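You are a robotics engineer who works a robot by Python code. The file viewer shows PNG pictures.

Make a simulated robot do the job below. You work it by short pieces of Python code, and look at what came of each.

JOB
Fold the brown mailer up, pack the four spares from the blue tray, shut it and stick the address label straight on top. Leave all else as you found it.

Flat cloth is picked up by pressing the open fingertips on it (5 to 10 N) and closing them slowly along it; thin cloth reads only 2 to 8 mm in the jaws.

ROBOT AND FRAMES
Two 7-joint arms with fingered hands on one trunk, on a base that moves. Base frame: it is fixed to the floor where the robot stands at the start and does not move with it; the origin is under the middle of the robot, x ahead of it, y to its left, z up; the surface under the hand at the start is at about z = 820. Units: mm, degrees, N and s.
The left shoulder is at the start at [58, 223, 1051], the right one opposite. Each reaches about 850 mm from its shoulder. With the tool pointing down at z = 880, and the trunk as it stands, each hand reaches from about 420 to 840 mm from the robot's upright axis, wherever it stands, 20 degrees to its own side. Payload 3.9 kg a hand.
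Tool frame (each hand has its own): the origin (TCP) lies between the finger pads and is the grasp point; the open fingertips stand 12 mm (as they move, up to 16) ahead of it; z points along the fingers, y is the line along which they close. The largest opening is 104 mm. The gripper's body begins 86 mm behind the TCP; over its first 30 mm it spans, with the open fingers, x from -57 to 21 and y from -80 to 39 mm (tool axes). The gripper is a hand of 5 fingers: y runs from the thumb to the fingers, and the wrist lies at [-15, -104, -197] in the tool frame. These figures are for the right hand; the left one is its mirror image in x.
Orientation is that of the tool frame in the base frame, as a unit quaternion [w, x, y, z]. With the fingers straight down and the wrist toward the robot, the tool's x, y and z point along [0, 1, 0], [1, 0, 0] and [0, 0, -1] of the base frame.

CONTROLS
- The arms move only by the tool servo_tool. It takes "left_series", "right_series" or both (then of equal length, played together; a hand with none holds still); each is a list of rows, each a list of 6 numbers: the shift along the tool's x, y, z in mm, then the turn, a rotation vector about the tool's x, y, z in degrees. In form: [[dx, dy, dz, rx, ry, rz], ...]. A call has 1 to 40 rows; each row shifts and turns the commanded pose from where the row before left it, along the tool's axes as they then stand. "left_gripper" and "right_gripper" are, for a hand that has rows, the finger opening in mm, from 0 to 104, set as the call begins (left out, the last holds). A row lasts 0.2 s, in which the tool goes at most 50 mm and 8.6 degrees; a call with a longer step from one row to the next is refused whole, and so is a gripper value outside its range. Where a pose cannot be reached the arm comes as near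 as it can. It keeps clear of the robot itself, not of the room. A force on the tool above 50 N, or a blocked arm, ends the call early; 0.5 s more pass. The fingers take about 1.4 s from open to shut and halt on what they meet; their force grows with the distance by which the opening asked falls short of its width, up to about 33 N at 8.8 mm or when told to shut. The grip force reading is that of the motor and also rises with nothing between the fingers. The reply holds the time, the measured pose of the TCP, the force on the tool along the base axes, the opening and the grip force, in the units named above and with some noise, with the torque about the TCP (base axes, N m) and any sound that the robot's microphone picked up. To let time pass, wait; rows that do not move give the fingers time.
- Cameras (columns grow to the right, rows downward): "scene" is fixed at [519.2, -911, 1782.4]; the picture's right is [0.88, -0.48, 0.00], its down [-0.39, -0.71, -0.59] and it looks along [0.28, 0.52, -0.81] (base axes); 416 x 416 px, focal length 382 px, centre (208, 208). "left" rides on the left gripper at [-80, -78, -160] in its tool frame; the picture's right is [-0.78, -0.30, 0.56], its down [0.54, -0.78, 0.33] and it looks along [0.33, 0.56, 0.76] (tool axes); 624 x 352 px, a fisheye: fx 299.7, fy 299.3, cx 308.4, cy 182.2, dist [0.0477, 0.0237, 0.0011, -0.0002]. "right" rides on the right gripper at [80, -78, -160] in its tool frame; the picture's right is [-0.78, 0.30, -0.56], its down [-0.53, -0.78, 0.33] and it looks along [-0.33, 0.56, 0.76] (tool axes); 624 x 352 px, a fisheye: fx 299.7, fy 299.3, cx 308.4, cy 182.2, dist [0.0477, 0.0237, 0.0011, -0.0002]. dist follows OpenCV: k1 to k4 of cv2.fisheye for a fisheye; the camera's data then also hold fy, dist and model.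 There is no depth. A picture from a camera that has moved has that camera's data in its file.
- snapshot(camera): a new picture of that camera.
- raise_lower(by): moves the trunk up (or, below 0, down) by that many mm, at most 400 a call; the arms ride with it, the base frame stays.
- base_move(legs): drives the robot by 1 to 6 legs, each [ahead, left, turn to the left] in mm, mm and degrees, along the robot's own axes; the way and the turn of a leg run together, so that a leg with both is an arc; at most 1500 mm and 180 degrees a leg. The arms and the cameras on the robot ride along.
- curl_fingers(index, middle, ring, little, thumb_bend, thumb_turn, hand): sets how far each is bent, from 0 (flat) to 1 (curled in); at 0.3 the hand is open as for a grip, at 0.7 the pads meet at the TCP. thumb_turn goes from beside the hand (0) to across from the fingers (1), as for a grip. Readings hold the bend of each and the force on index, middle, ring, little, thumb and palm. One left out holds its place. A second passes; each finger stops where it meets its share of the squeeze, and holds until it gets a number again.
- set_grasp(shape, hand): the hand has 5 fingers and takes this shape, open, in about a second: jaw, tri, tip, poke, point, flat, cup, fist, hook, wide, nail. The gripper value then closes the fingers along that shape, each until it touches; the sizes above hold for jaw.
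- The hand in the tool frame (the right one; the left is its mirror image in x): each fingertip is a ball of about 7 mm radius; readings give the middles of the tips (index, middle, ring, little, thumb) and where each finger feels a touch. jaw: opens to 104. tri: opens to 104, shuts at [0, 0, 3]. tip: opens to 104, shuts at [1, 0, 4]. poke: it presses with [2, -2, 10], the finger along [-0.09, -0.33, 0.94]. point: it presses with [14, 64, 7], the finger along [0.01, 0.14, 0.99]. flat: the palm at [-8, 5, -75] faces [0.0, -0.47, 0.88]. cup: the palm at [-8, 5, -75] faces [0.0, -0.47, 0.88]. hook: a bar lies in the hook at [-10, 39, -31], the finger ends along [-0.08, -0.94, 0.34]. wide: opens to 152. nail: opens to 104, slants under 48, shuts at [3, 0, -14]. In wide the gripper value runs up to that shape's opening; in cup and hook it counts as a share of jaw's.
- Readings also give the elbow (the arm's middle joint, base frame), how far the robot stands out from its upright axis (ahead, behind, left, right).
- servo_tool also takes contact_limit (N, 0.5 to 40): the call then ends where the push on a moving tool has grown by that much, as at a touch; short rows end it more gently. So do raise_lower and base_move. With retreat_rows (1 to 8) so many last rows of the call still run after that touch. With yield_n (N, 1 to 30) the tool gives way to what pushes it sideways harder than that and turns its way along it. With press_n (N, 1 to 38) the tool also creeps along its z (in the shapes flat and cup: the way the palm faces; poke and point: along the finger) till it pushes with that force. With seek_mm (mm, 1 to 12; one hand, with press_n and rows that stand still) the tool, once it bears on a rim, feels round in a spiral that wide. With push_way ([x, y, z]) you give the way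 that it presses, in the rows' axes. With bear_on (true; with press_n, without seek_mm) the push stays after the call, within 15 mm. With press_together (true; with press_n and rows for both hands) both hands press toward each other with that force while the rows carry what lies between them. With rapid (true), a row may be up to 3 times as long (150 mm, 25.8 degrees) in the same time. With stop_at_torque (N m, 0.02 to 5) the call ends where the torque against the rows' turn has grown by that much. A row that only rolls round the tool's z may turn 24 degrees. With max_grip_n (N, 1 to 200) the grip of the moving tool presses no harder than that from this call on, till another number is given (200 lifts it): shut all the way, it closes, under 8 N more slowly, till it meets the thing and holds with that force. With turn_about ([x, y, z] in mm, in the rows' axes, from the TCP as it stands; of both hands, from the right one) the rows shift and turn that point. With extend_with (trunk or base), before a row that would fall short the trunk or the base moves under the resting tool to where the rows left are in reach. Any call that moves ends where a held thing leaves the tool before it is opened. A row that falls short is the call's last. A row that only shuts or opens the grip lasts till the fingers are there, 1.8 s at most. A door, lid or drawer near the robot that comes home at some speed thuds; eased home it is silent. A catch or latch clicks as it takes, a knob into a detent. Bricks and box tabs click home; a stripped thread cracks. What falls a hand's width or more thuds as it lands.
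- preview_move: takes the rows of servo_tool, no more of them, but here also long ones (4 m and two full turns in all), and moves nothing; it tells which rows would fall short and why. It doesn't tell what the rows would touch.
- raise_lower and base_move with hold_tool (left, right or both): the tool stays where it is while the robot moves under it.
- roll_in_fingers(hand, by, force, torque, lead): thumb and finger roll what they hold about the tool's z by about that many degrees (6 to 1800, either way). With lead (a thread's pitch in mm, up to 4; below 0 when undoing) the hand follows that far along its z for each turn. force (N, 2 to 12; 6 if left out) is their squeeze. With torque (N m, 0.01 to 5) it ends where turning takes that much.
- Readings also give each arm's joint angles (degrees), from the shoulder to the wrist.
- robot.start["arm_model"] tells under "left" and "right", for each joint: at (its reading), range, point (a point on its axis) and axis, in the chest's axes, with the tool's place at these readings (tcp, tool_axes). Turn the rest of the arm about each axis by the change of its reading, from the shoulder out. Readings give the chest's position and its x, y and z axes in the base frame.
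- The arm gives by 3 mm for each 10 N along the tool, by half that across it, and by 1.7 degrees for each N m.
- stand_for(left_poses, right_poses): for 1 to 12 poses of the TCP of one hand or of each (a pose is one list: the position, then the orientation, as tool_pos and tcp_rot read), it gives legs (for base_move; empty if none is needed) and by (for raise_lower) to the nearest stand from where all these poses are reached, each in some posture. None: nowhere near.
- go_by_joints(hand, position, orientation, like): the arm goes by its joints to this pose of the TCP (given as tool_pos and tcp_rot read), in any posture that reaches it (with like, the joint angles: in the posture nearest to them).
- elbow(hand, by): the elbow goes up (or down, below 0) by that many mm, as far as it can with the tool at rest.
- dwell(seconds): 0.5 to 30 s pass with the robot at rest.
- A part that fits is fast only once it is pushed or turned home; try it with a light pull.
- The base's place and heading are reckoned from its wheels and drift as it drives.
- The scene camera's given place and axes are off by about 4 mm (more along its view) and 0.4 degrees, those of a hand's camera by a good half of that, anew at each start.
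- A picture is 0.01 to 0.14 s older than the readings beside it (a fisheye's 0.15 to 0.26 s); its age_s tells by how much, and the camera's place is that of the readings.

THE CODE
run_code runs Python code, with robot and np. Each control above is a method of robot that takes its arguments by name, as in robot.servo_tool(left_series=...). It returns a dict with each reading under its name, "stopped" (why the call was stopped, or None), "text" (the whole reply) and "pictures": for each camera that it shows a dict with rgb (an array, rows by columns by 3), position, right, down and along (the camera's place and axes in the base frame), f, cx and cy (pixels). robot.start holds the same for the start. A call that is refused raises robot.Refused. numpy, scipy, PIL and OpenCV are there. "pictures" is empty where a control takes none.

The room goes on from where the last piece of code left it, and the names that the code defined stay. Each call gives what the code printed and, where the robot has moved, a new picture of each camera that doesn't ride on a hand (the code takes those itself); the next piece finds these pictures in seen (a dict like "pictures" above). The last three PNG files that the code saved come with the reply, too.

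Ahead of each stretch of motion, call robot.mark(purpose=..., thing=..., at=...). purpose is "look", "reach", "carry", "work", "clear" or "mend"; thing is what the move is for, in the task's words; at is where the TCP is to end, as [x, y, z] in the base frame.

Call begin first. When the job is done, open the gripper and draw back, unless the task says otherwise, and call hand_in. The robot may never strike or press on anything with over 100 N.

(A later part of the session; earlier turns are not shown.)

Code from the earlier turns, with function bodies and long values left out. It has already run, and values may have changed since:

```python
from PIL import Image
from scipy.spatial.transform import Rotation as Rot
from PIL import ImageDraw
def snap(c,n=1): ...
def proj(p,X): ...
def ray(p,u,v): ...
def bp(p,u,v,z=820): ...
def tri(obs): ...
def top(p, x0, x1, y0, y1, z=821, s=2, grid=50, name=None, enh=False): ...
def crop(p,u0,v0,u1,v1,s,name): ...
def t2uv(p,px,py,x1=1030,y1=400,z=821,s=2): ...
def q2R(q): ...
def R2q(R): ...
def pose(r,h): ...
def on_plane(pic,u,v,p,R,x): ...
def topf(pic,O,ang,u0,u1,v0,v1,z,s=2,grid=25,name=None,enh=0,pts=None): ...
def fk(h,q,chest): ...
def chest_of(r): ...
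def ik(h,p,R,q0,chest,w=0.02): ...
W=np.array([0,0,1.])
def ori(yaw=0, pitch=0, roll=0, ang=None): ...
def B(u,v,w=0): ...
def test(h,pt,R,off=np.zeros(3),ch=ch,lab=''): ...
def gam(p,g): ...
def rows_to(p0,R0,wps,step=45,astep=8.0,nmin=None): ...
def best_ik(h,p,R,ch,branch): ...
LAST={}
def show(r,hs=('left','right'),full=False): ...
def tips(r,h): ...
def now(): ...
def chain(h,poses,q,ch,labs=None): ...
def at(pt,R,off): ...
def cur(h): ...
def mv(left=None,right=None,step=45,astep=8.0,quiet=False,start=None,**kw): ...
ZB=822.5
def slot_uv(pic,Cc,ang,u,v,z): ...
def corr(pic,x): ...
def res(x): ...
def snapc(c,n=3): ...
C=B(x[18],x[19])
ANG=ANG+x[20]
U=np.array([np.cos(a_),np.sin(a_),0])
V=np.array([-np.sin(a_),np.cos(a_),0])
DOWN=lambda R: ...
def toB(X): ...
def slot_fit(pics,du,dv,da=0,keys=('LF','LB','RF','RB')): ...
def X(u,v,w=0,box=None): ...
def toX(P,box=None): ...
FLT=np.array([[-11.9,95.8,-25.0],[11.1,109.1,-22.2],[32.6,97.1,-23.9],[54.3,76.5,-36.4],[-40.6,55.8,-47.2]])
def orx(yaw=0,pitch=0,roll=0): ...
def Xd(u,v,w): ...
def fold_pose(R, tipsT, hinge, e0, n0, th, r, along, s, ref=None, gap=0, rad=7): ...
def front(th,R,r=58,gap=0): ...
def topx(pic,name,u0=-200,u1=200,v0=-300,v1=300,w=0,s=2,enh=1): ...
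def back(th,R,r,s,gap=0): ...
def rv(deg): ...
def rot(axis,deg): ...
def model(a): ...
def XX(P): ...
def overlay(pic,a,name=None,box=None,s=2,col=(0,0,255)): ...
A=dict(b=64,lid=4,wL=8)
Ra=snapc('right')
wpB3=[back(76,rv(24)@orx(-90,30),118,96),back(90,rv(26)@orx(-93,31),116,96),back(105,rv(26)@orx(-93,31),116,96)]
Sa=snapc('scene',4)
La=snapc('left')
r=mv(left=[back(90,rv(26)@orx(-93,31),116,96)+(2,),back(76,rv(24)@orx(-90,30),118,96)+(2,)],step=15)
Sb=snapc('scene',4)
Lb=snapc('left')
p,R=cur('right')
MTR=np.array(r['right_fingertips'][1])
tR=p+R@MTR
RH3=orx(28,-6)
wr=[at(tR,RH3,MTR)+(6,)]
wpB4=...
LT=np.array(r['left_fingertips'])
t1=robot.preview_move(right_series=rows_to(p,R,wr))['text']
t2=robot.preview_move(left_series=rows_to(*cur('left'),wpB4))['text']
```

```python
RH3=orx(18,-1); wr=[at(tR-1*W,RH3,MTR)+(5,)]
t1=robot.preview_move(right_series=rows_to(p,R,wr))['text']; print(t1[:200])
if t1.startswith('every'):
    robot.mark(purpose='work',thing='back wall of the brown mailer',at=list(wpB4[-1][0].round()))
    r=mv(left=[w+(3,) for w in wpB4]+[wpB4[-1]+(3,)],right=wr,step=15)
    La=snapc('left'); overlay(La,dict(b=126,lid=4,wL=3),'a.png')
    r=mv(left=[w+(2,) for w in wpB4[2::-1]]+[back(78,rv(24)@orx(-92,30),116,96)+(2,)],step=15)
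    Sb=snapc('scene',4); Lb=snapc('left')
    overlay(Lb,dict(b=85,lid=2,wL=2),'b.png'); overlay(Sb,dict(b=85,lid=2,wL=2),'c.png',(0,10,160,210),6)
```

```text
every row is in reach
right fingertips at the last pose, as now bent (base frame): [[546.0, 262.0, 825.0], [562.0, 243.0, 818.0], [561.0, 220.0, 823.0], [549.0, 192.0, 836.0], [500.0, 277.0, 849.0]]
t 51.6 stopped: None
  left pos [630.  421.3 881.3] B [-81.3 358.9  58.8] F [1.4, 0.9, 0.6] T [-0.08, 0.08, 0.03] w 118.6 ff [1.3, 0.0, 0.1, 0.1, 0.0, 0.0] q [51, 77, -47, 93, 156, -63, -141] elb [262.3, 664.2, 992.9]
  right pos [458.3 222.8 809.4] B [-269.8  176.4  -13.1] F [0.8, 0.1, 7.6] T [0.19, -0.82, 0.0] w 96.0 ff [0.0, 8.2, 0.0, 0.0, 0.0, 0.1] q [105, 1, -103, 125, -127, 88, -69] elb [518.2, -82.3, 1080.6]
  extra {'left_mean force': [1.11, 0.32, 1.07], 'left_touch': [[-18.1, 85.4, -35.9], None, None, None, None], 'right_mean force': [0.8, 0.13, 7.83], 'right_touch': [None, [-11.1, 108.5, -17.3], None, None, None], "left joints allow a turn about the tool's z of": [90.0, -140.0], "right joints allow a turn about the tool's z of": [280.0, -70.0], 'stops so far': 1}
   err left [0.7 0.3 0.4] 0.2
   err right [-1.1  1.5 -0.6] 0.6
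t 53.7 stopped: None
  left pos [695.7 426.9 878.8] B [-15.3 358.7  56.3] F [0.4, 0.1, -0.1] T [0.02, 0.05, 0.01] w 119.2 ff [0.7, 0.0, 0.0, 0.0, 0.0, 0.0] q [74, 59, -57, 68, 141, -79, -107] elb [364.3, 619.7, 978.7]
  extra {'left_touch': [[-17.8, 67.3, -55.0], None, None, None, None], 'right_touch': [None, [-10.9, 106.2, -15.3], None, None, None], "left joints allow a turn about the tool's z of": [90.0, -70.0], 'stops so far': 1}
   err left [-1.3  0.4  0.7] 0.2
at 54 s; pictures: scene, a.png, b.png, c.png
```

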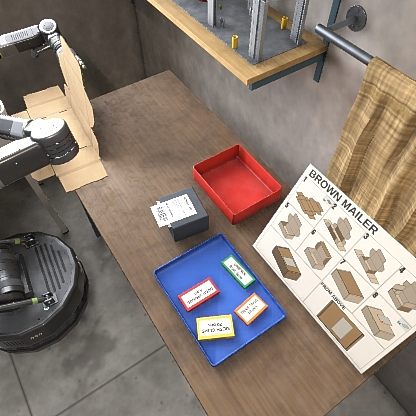

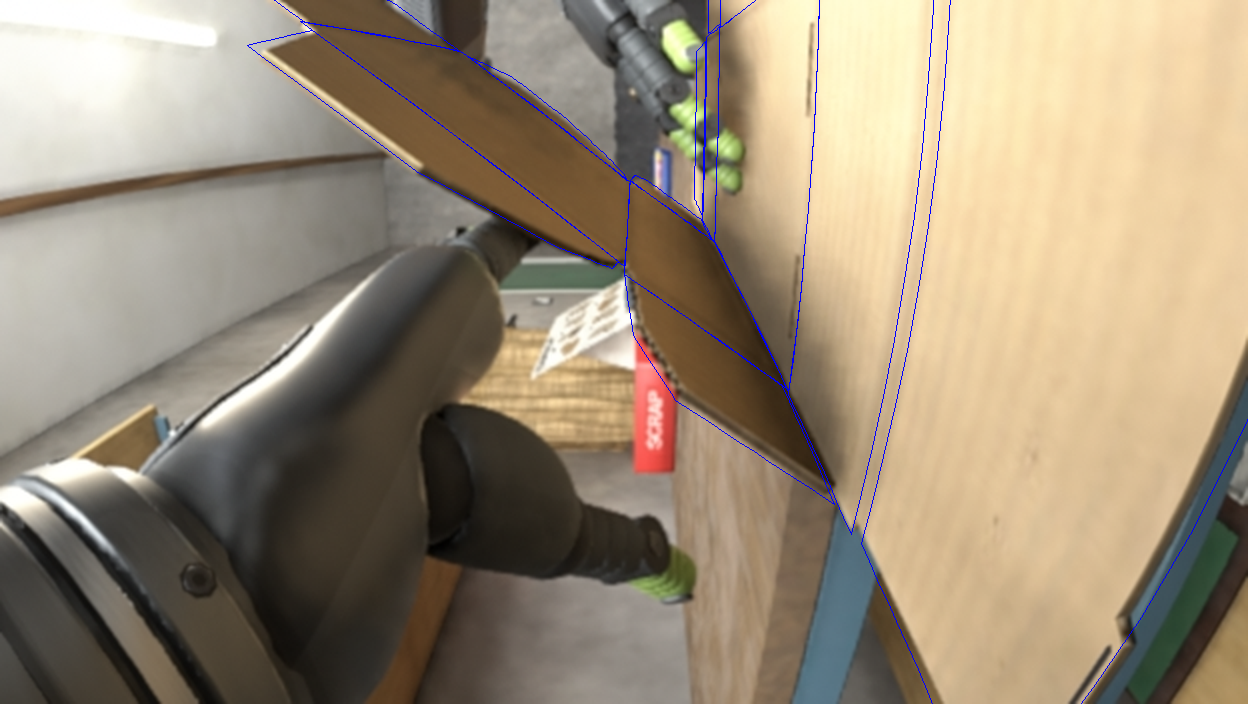

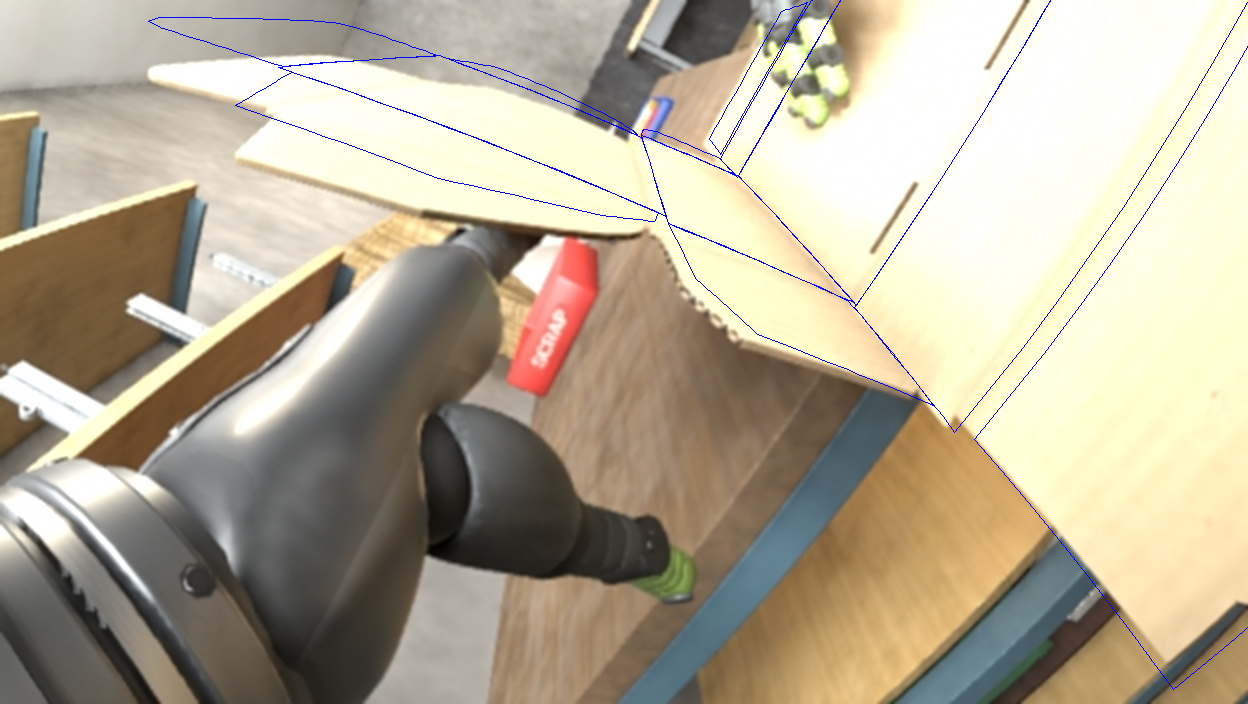

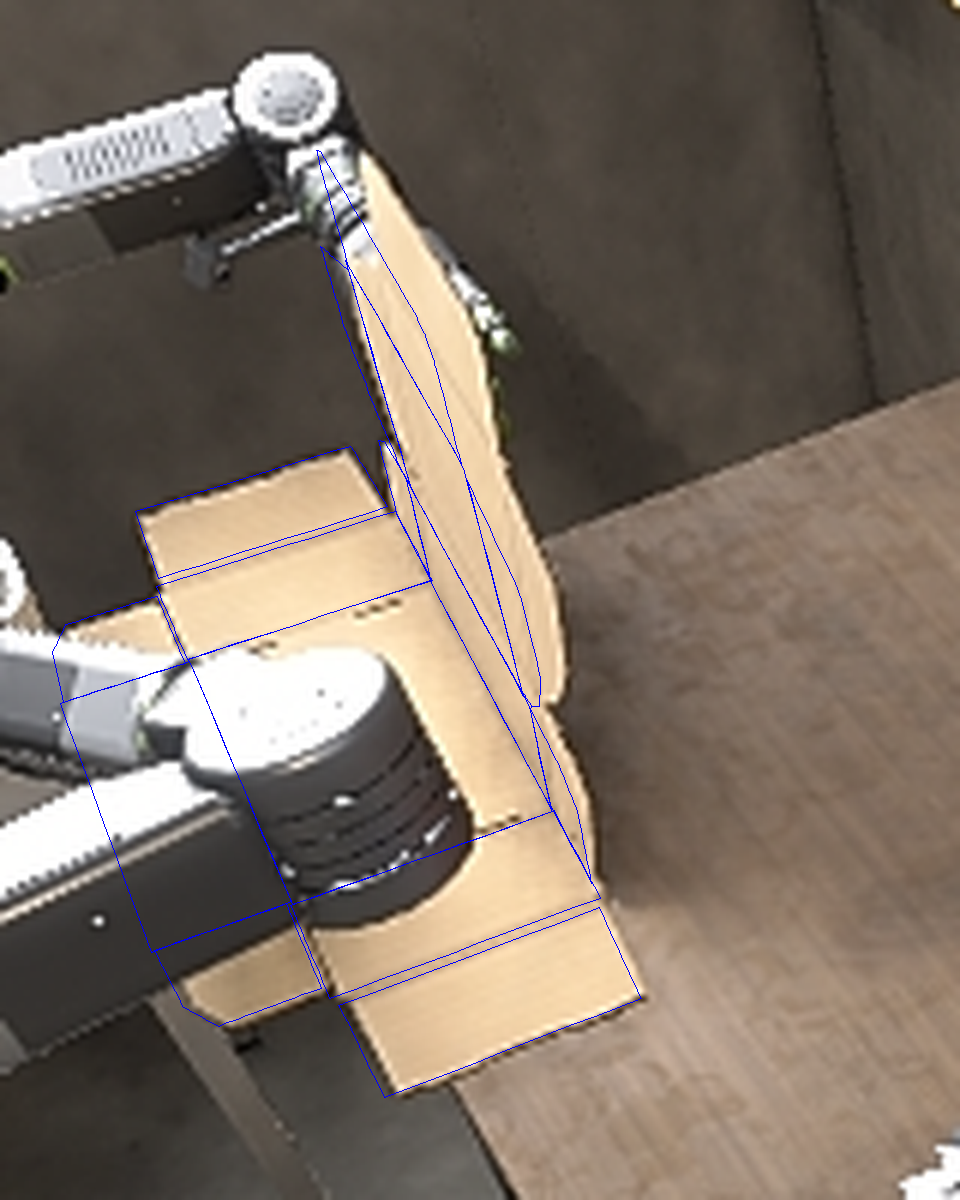

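```python
for s_ in (0.5,2,6):
    r=robot.dwell(seconds=s_); LAST['r']=r; print(r['time_s'],r['left_finger forces'],r['left_mean force'],r['right_mean force'],r.get('left_touch'))
```

```text
54.2 [0.6, 0.1, 0.0, 0.0, 0.1, 0.0] [0.58, 0.06, -0.17] [2.33, 1.35, 9.44] [[-18.8, 66.8, -55.3], None, None, None, None]
56.2 [0.3, 0.0, 0.0, 0.0, 0.0, 0.0] [0.6, 0.03, 0.07] [2.35, 0.84, 9.41] [[-18.9, 67.6, -55.0], None, None, None, None]
62.2 [0.4, 0.1, 0.1, 0.0, 0.1, 0.0] [0.42, -0.06, -0.03] [2.3, 1.08, 9.51] [[-18.5, 66.7, -54.9], None, None, None, None]
at 62 s; pictures: scene
```

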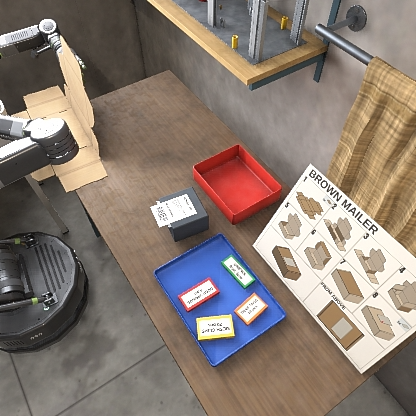

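```python
robot.mark(purpose='clear',thing='back wall of the brown mailer',at=list(back(55,rv(20)@orx(-84,29),120,100)[0].round()))
r=mv(left=[back(62,rv(20)@orx(-88,29),120,98)+(4,)],step=15)
print(r['left_finger forces'])
Sb=snapc('scene',4); Lb=snapc('left')
overlay(Lb,dict(b=70,lid=0,wL=0),'b.png'); overlay(Sb,dict(b=70,lid=0,wL=0),'c.png',(0,10,160,210),6)
```

```text
t 63.4 stopped: None
  left pos [717.8 430.  864. ] B [  7.  359.8  41.5] F [0.6, -0.9, -0.6] T [-0.01, 0.01, 0.01] w 119.3 ff [0.3, 0.0, 0.1, 0.0, 0.0, 0.0] q [74, 56, -58, 63, 139, -78, -103] elb [378.1, 610.8, 976.6]
  extra {'left_touch': [[-17.2, 45.8, -74.1], None, None, None, None], 'right_touch': [None, [-10.4, 105.6, -15.1], None, None, None], "left joints allow a turn about the tool's z of": [90.0, -70.0], 'stops so far': 1}
   err left [-1.5 -0.6 -1.3] 0.6
[0.3, 0.0, 0.1, 0.0, 0.0, 0.0]
at 63 s; pictures: scene, b.png, c.png
```

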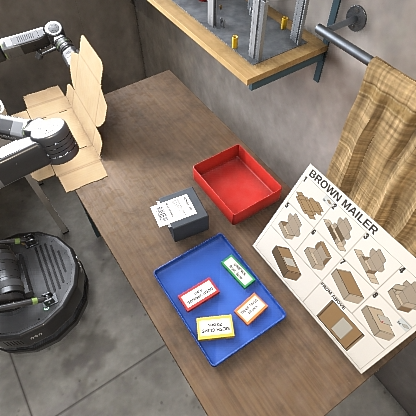

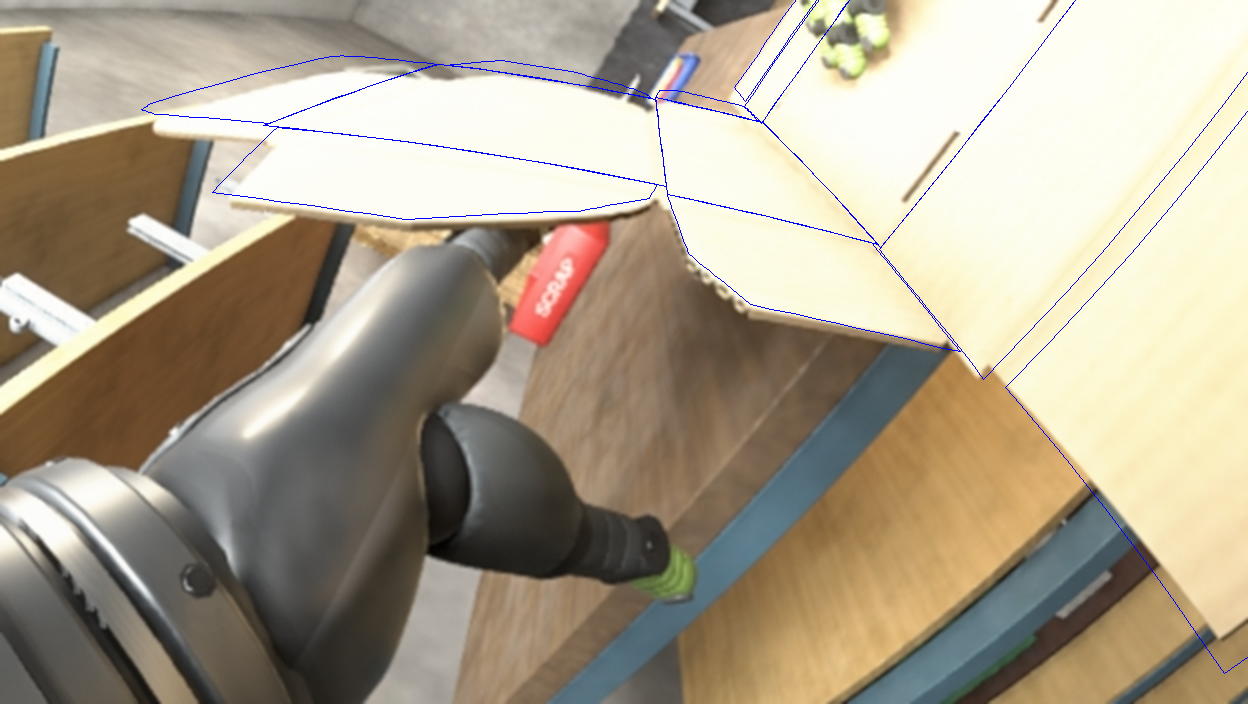

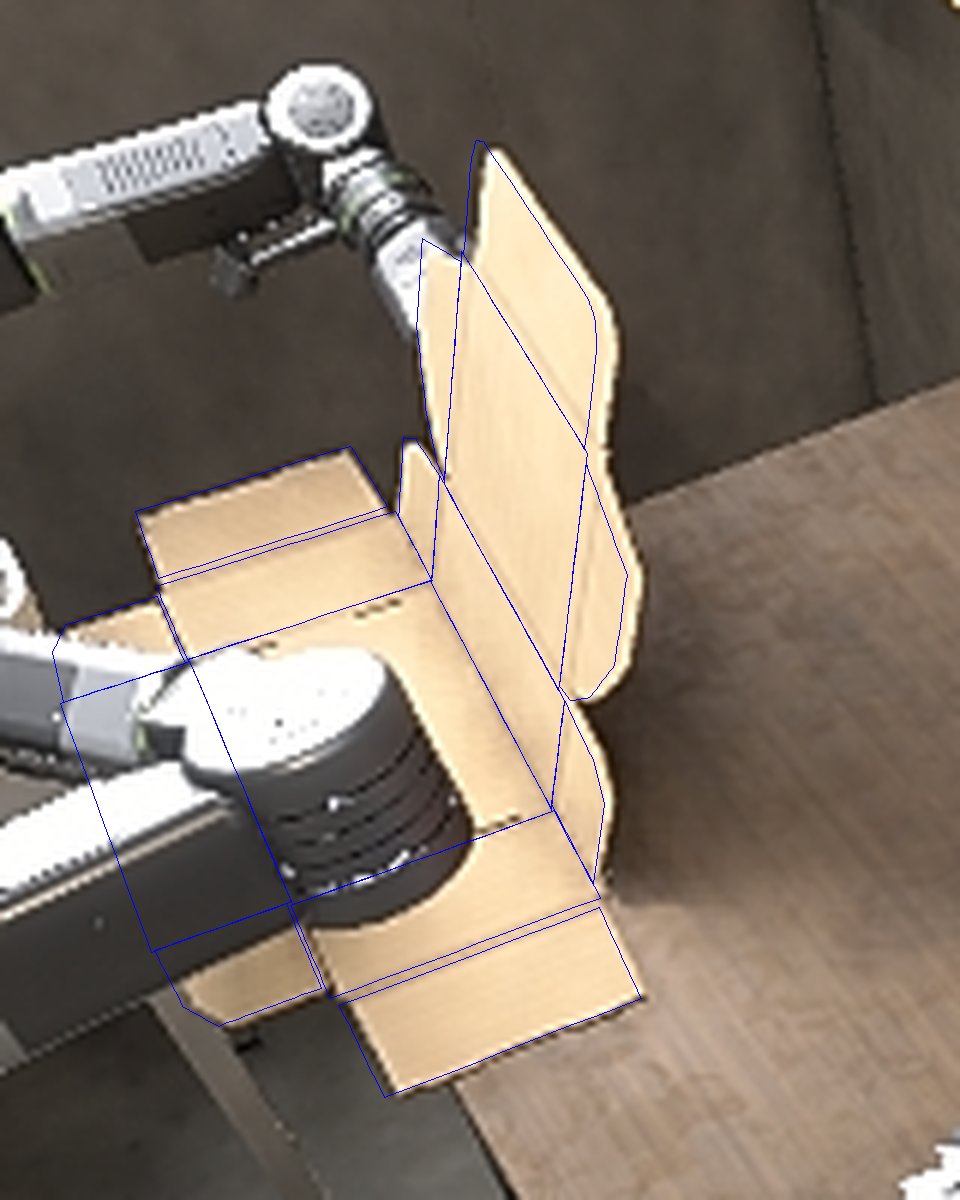

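```python
r=mv(left=[back(44,rv(16)@orx(-82,30),128,104)+(4,)],step=15)
print(r['left_finger forces'])
Sb=snapc('scene',4); Lb=snapc('left')
overlay(Lb,dict(b=55,lid=0,wL=0),'b.png'); overlay(Sb,dict(b=55,lid=0,wL=0),'c.png',(0,10,160,210),6)
```

```text
t 64.6 stopped: None
  left pos [745.4 436.7 840.7] B [ 35.1 364.   18.2] F [0.5, 0.4, 0.3] T [-0.03, 0.0, -0.03] w 119.3 ff [0.0, 0.1, 0.1, 0.0, 0.0, 0.1] q [74, 50, -57, 52, 140, -79, -104] elb [394.6, 589.2, 964.7]
  extra {'right_touch': [None, [-9.8, 105.4, -14.9], None, None, None], "left joints allow a turn about the tool's z of": [70.0, -60.0], 'stops so far': 1}
   err left [ 2.9  0.5 -0.3] 0.5
[0.0, 0.1, 0.1, 0.0, 0.0, 0.1]
at 65 s; pictures: scene, b.png, c.png
```

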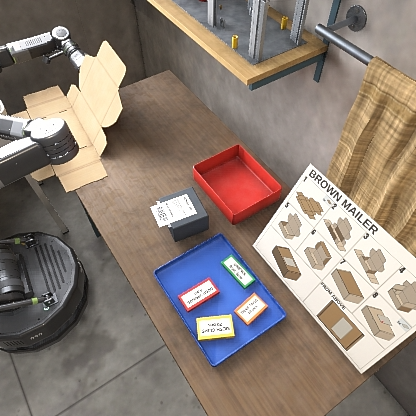

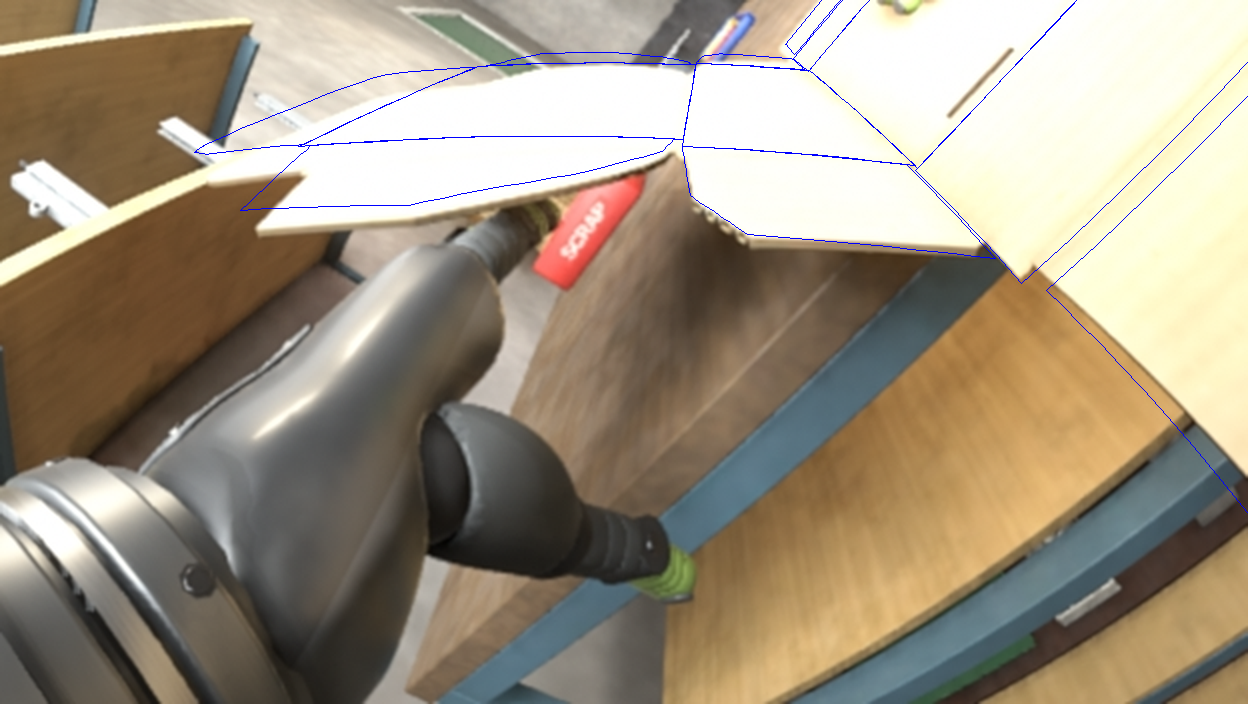

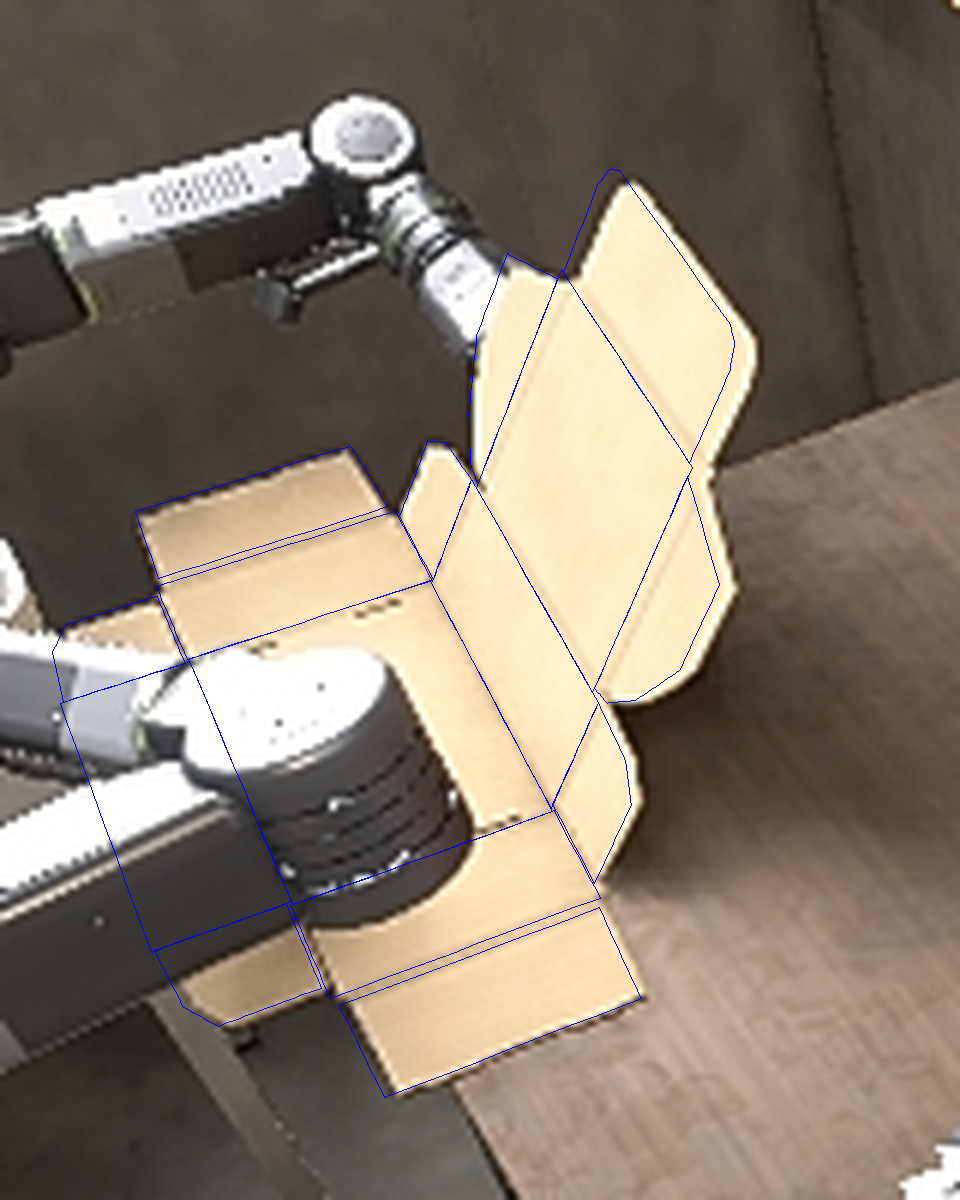

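```python
p,R=cur('right'); RH4=orx(40,-14); MTR=np.array([-10.5,106.5,-19.5])
wr=[at(X(10,-25,28),R,MTR),at(X(10,-165,28),RH4,MTR),at(X(15,-180,4),RH4,MTR)]
tg=(wr[-1][0]-275*V-3*U,RH4)
t=robot.preview_move(right_series=rows_to(p,R,wr+[tg]))['text']; print(t[:300])
q=chain('right',wr+[tg],np.array(r['right_joint angles']),chest_of(r))
for tt in ([40.6,55.8,-47.2],[-54,76,-36],[80,-78,-160],[-15,-104,-197]): print(toX(wr[-1][0]+RH4@np.array(tt)).round(),(tg[0]+RH4@np.array(tt)).round())
```

```text
right hand would fall short: row 12, 13, 14 (row 12: joint 7 at its end (1 is at the shoulder); short by 11.0 mm and 0.0 degrees; another posture of the arm reaches the last pose; with extend_with the robot looks for a place from which the rows are in reach)
right fingertips at the last pose, as now
0 [455. 210. 832.] [ 108    3  -99  129 -124   89  -69] 0.0 0.0 elb [ 516.  -92. 1095.] wr [ 363.  162. 1031.]
1 [471.  32. 857.] [ 109   46  -95  138 -102   72 -125] 0.0 0.0 elb [ 429. -317. 1090.] wr [ 440.  -14. 1074.]
2 [476.  17. 833.] [ 106   49  -97  138 -107   70 -128] 0.0 0.0 elb [ 418. -330. 1075.] wr [ 445.  -29. 1050.]
3 [ 498. -257.  833.] [   3  126  -17  131  -90   27 -172] 14.0 11.0 elb [ 232. -364. 1235.] wr [ 441. -260. 1042.]
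[ -50. -168.   43.] [ 521. -184.  866.]
[  23. -230.   27.] [ 596. -245.  850.]
[-154. -204.  185.] [ 418. -220. 1007.]
[-106. -287.  227.] [ 467. -303. 1050.]
at 65 s; pictures: scene
```

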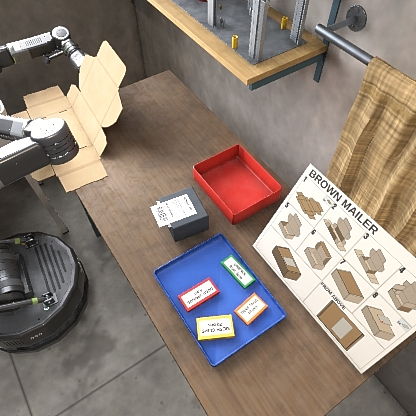

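```python
RH4=orx(22,-14)
wr=[at(X(12,-28,28),R,MTR),at(X(14,-178,28),RH4,MTR),at(X(15,-190,4),RH4,MTR)]
tg=(wr[-1][0]-275*V-3*U,RH4)
t=robot.preview_move(right_series=rows_to(p,R,wr+[tg]))['text']; print(t[:300])
if t.startswith('every'):
    robot.mark(purpose='reach',thing='right flap of the brown mailer',at=list(wr[-1][0].round()))
    r=mv(right=wr)
    p,R=cur('right')
    robot.mark(purpose='carry',thing='brown mailer, slid along the table edge',at=list(tg[0].round()))
    r=mv(right=[(p-1.5*W,R,3),(p-1.5*W-200*V-2*U,R,12)],press_n=14,push_way=DOWN(R),bear_on=True)
    print(toB(tips(r,'right')[1]))
    Sa=snapc('scene',4); Ra=snapc('right')
    topf(Sa,C,ANG,-380,100,-300,400,ZB,s=1.8,name='a.png',enh=1); topf(Ra,C,ANG,-380,100,-300,400,ZB,s=1.8,name='b.png',enh=1)
```

```text
every row is in reach
right fingertips at the last pose, as now bent (base frame): [[568.0, -190.0, 830.0], [583.0, -208.0, 821.0], [586.0, -231.0, 828.0], [578.0, -259.0, 846.0], [527.0, -176.0, 862.0]]
t 66.3 stopped: None
  right pos [458.8  34.7 833.5] B [-286.  -11.   11.] F [-3.5, 0.3, 6.2] T [0.25, -0.69, 0.08] w 96.0 ff [0.0, 6.8, 0.0, 0.1, 0.0, 0.0] q [109, 41, -98, 141, -110, 78, -100] elb [447.1, -301.5, 1086.6]
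  extra {'right_touch': [None, [-9.1, 109.6, -18.7], None, None, None], "right joints allow a turn about the tool's z of": [310.0, -50.0], 'stops so far': 1}
   err right [-3.  -2.8  0.2] 0.9
t 69.9 stopped: None
  right pos [ 477.3 -162.   830.6] B [-285.  -208.6    8.1] F [-1.0, 6.4, 15.8] T [0.6, -1.56, 0.57] w 96.0 ff [0.0, 15.4, 0.0, 0.0, 0.1, 0.1] q [107, 88, -98, 139, -103, 68, -150] elb [224.2, -422.6, 1051.9]
  extra {'right_still pressing with': 14, 'right_touch': [None, [-9.3, 107.4, -16.4], None, None, None], "right joints allow a turn about the tool's z of": [330.0, -10.0], 'stops so far': 1}
   err right [ 2.8  2.7 -1.4] 2.7
[-181.09374122 -182.98715288    3.92123786]
at 70 s; pictures: scene, a.png, b.png
```

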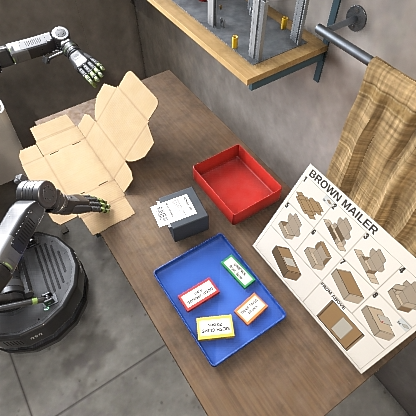

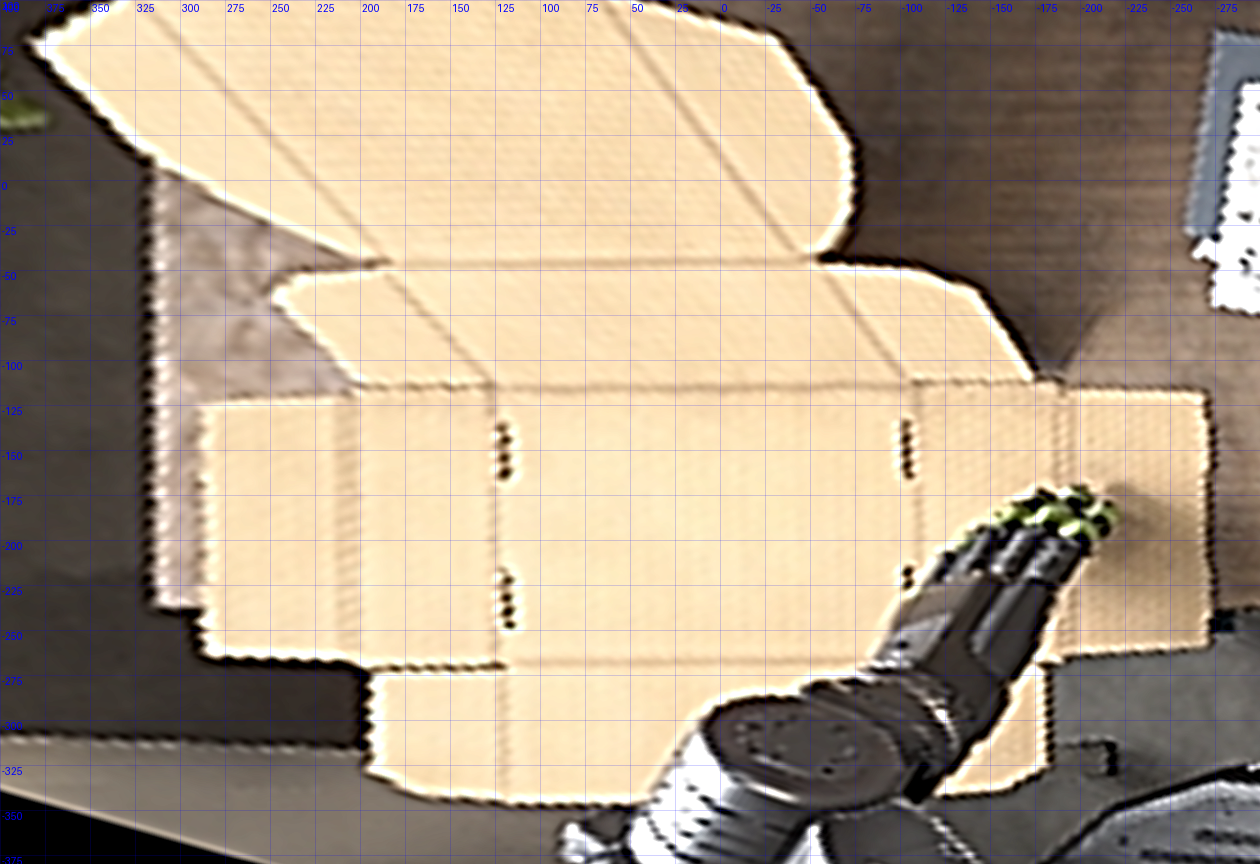

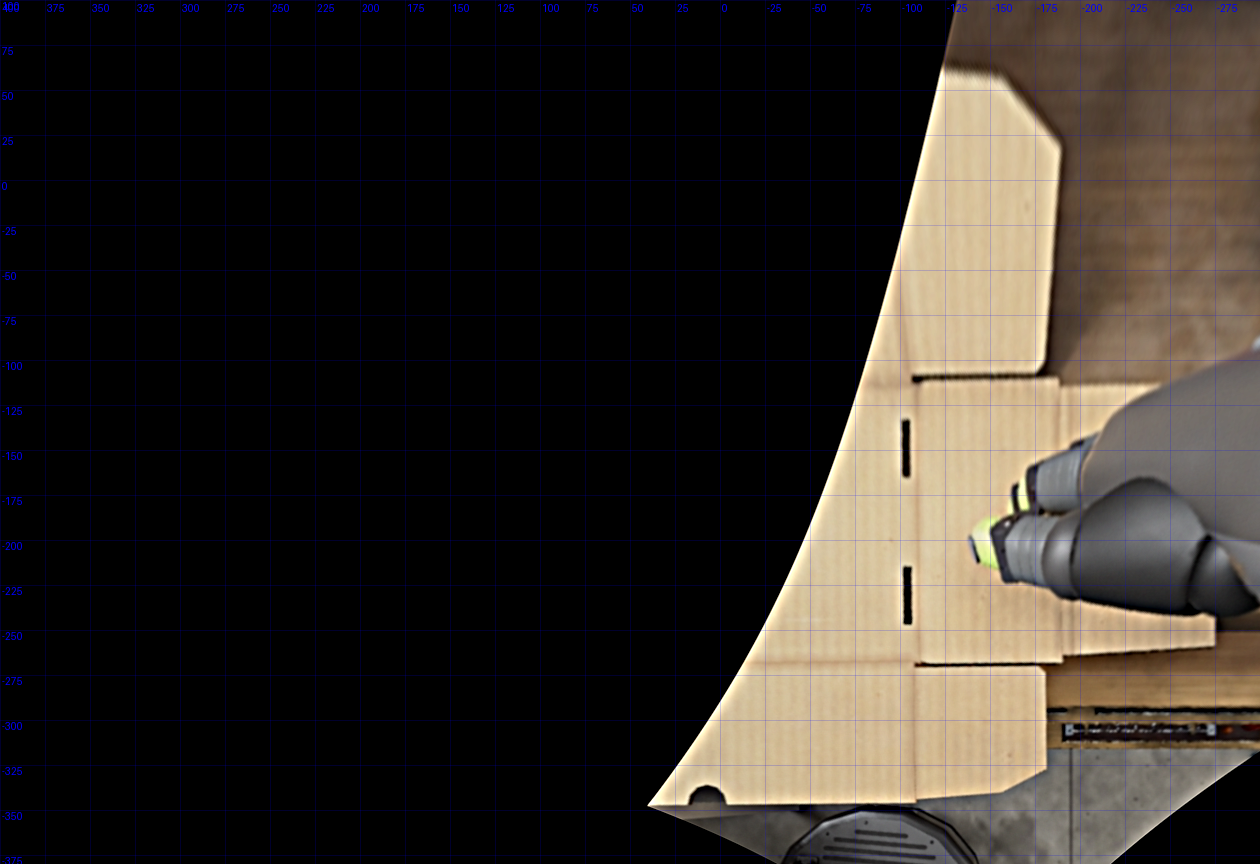

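```python
BOX=(-190.5,8.7,0.6)
p,R=cur('right'); RH4=orx(20,-14)
wr=[at(X(10,-200,22),RH4,MTR),at(X(10,-240,22),RH4,MTR),at(X(10,-248,1),RH4,MTR)]
t=robot.preview_move(right_series=rows_to(p,R,wr))['text']; print(t[:300])
r=show(robot.set_grasp(shape='flat',hand='left'),['left'])
robot.mark(purpose='reach',thing='back wall of the brown mailer',at=list(X(120,100,50).round()))
r=show(robot.base_move(legs=[[-90,-95,0]],hold_tool='right')); print(r['robot x, y, heading'],r['left_fingertips'])
p,R=cur('right')
t=robot.preview_move(right_series=rows_to(p,R,wr))['text']; print(t[:300])
Sa=snapc('scene',4); Ra=snapc('right'); La=snapc('left')
A=dict(b=52); overlay(Sa,A,'a.png',(0,40,180,250),6); overlay(La,A,'b.png'); overlay(Ra,A,'c.png')
```

```text
every row is in reach
right fingertips at the last pose, as now bent (base frame): [[566.0, -173.0, 818.0], [581.0, -189.0, 809.0], [586.0, -213.0, 816.0], [579.0, -240.0, 834.0], [525.0, -160.0, 851.0]]
t 70.8 stopped: None
  left pos [743.8 438.3 841.8] B [ 33.6 365.8  19.3] F [-0.3, 0.0, -0.2] T [0.02, -0.02, -0.01] w 0.0 ff [0.0, 0.1, 0.1, 0.0, 0.1, 0.1] q [74, 50, -57, 51, 140, -79, -104] elb [401.4, 589.4, 962.5]
  extra {'right_still pressing with': 14, 'right_touch': [None, [-10.1, 106.6, -15.1], None, None, None], 'stops so far': 1}
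t 74.7 stopped: None
  left pos [653.3 342.4 841.8] B [-65.  278.3  19.3] F [0.2, -0.1, 0.5] T [-0.02, 0.01, 0.03] w 96.2 ff [0.0, 0.1, 0.0, 0.0, 0.0, 0.0] q [74, 50, -57, 51, 140, -80, -104] elb [309.3, 491.8, 962.7]
  right pos [ 477.2 -164.3  833. ] B [-285.3 -210.9   10.5] F [-1.3, 1.7, 14.3] T [0.49, -1.48, 0.26] w 96.0 ff [0.0, 14.4, 0.0, 0.0, 0.0, 0.0] q [105, 60, -97, 125, -106, 69, -135] elb [283.6, -466.2, 1070.1]
  extra {'right_still pressing with': 14, 'right_touch': [None, [-10.7, 106.5, -14.3], None, None, None], 'stops so far': 1}
[39.6, 30.4, -0.1] [[-11.1, 96.5, -25.0], [10.0, 105.8, -20.3], [32.2, 98.5, -24.4], [55.2, 75.3, -37.0], [-40.1, 57.4, -47.0]]
every row is in reach
right fingertips at the last pose, as now bent (base frame): [[566.0, -170.0, 817.0], [581.0, -188.0, 808.0], [586.0, -210.0, 815.0], [580.0, -238.0, 833.0], [525.0, -157.0, 850.0]]
at 75 s; pictures: scene, a.png, b.png, c.png
```

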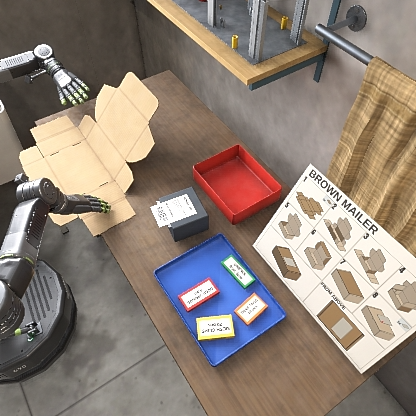

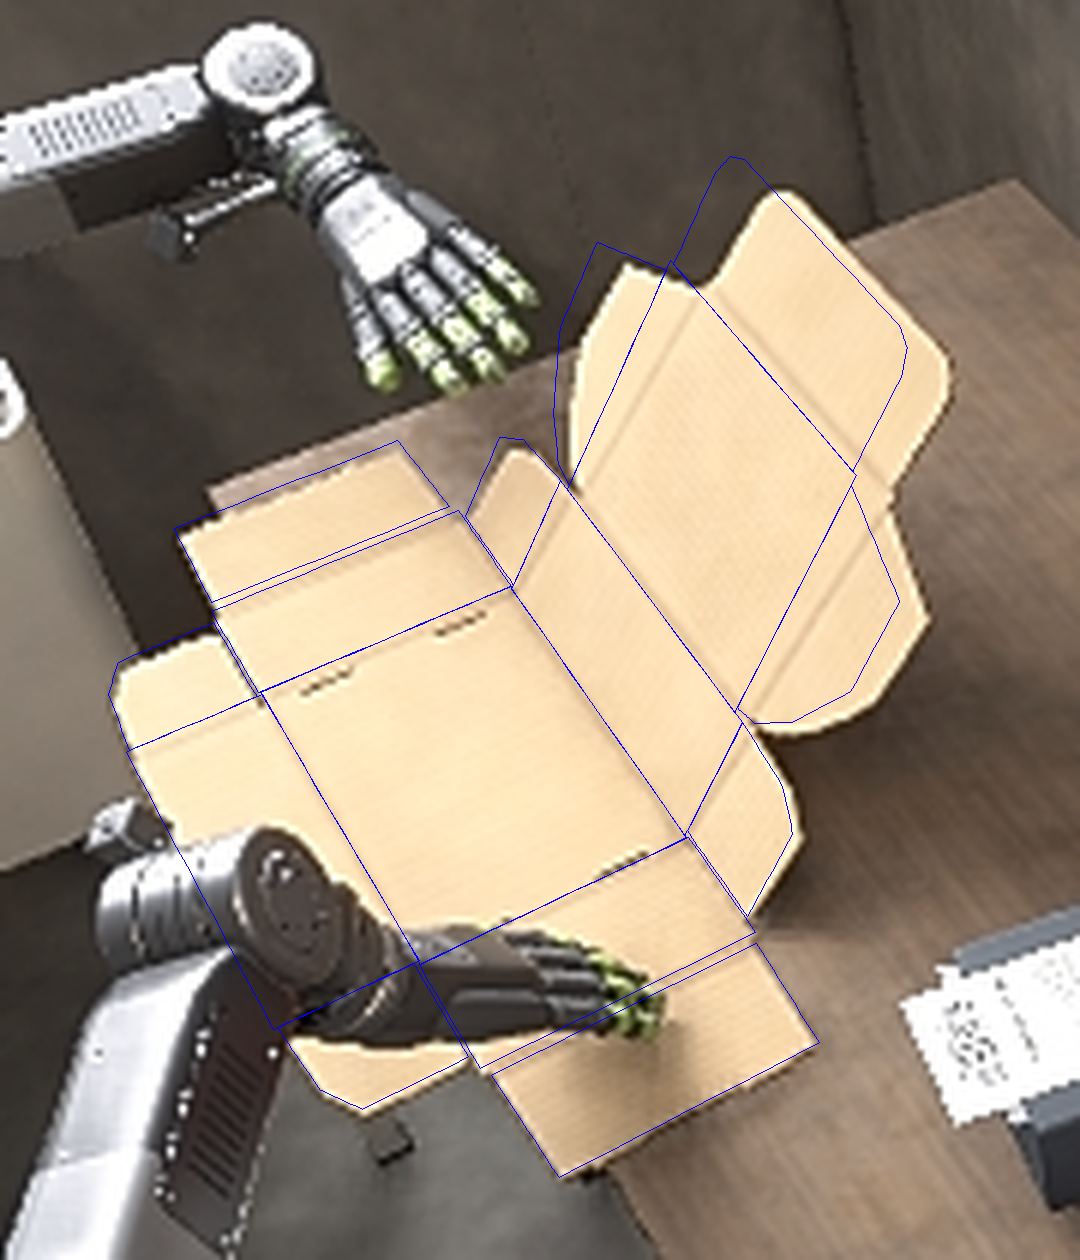

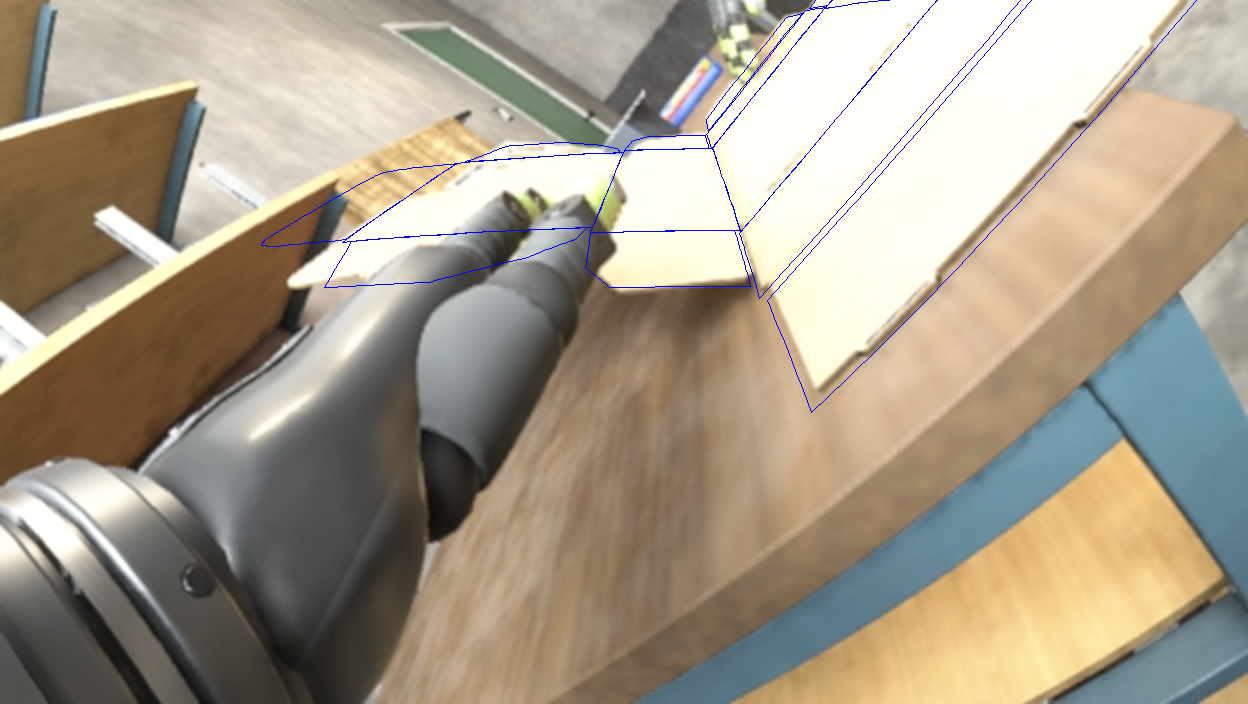

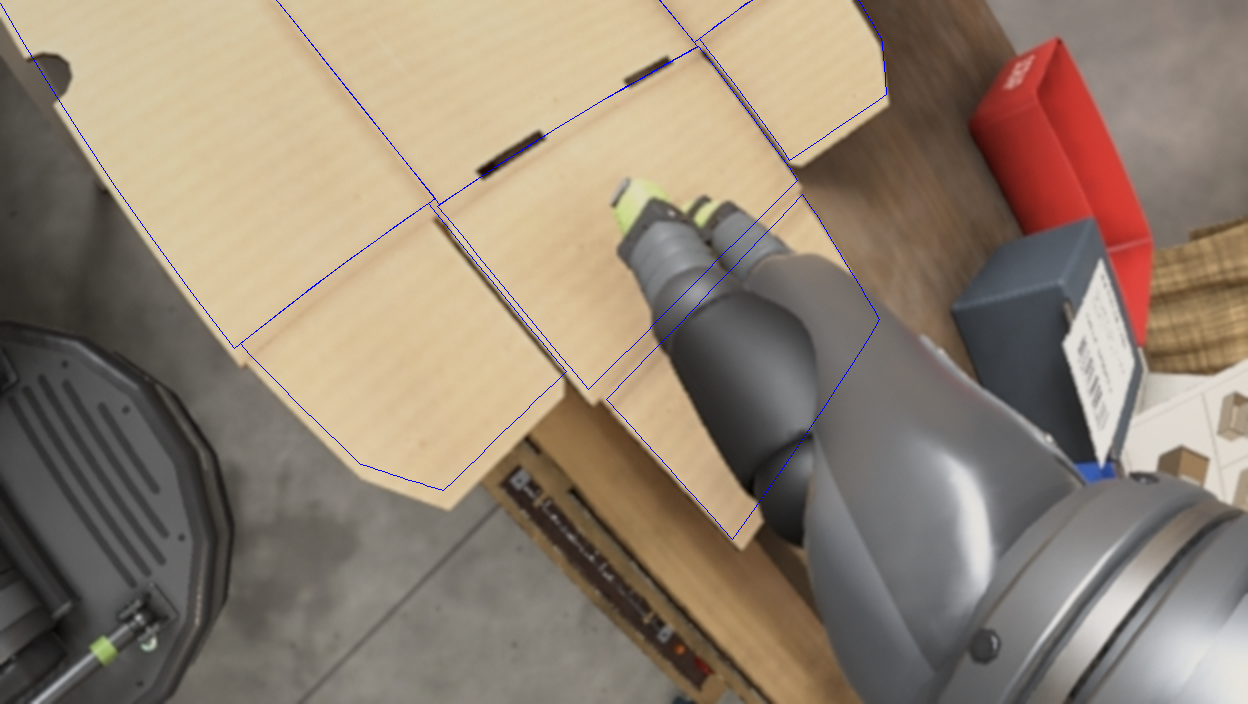

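```python
BOX=(-191.5,4.2,0.6)
r=robot.dwell(seconds=5); LAST['r']=r
Sb=snapc('scene',4); Lb=snapc('left')
d=np.abs(Lb['rgb'].astype(int)-La['rgb']).max(2); print((d>40).sum(), (np.abs(Sb['rgb'].astype(int)-Sa['rgb']).max(2)>40).sum())
A=dict(b=46,lid=-1); overlay(Sb,A,'a.png',(0,40,180,250),6); overlay(Lb,A,'b.png')
FLT=np.array(r['left_fingertips']); print(FLT)
def backF(th,R,r_,s,gap=0): return fold_pose(R,FLT,(77,0,-1),(1,0,0),(0,0,1),th,r_,(0,1,0),s,ref=4,gap=gap,rad=7.5)
Rd=orx(-80,20)
wpD=[backF(46,orx(-72,22),72,100,gap=8),backF(60,orx(-74,21),70,100),backF(90,Rd,68,100),backF(110,Rd,68,100),backF(130,Rd,68,100),backF(150,Rd,70,100),backF(160,orx(-80,22),72,100),backF(170,orx(-80,24),74,100)]
for p_,R_ in wpD: print('cam',toX(p_+R_@np.array([-80,-78,-160])).round(),'tips',toX(p_+FLT@R_.T).round().astype(int).tolist())
wpD0=[at(X(135,215,62),orx(-72,22),FLT[4])]
q=chain('left',wpD0+wpD,np.array(r['left_joint angles']),chest_of(r))
print(robot.preview_move(left_series=rows_to(*cur('left'),wpD0+wpD))['text'][:200])
```

```text
28 332
[[-11.1  96.5 -25. ]
 [ 10.  105.8 -20.3]
 [ 32.2  98.5 -24.4]
 [ 55.2  75.3 -37. ]
 [-40.1  57.4 -47. ]]
cam [ 49. 247.  93.] tips [[180, 67, 34], [203, 63, 33], [222, 78, 34], [236, 110, 37], [139, 100, 39]]
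cam [ 35. 249. 112.] tips [[159, 65, 49], [183, 61, 48], [202, 75, 49], [217, 107, 52], [119, 100, 55]]
cam [ 17. 256. 127.] tips [[122, 61, 60], [144, 55, 58], [165, 67, 60], [183, 97, 64], [85, 100, 67]]
cam [ -6. 256. 126.] tips [[98, 61, 59], [121, 55, 57], [141, 67, 59], [159, 97, 63], [62, 100, 66]]
cam [-28. 256. 116.] tips [[76, 61, 49], [99, 55, 48], [119, 67, 49], [137, 97, 53], [40, 100, 57]]
cam [-47. 256. 101.] tips [[57, 61, 34], [79, 55, 33], [100, 67, 34], [118, 97, 38], [21, 100, 41]]
cam [-56. 258.  86.] tips [[49, 61, 26], [71, 55, 25], [92, 67, 26], [110, 97, 29], [12, 100, 32]]
cam [-63. 260.  68.] tips [[42, 61, 16], [65, 54, 16], [85, 67, 16], [103, 96, 18], [6, 100, 20]]
0 [687. 334. 819.] [ 80  46 -66  48 131 -69 -79] 0.0 0.0 elb [330. 475. 978.] wr [632. 497. 963.]
1 [702. 220. 797.] [ 78  39 -69  56 126 -56 -70] 0.0 0.0 elb [351. 444. 962.] wr [647. 383. 941.]
2 [684. 218. 813.] [ 80  42 -70  63 125 -56 -67] 0.0 0.0 elb [343. 458. 971.] wr [636. 380. 960.]
3 [655. 213. 826.] [ 81  44 -70  68 126 -60 -67] 0.0 0.0 elb [336. 468. 977.] wr [625. 377. 975.]
4 [631. 211. 825.] [ 79  48 -71  76 125 -57 -64] 0.0 0.0 elb [319. 486. 976.] wr [601. 375. 974.]
5 [610. 209. 815.] [ 77  52 -71  82 125 -54 -63] 0.0 0.0 elb [304. 498. 974.] wr [579. 372. 965.]
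6 [591. 207. 800.] [ 75  54 -72  86 124 -51 -63] 0.0 0.0 elb [291. 508. 969.] wr [560. 371. 950.]
7 [583. 204. 789.] [ 72  55 -71  88 126 -49 -66] 0.0 0.0 elb [283. 511. 961.] wr [551. 373. 933.]
8 [577. 201. 776.] [ 68  55 -69  88 128 -47 -69] 0.0 0.0 elb [276. 512. 952.] wr [544. 374. 914.]
every row is in reach
left fingertips at the last pose, as now bent (base frame): [[587.0, 123.0, 838.0], [611.0, 118.0, 837.0], [630.0, 133.0, 838.0], [645.0, 164.0, 841.0], [548.0, 159.0, 842.0]]
at 80 s; pictures: scene, a.png, b.png
```

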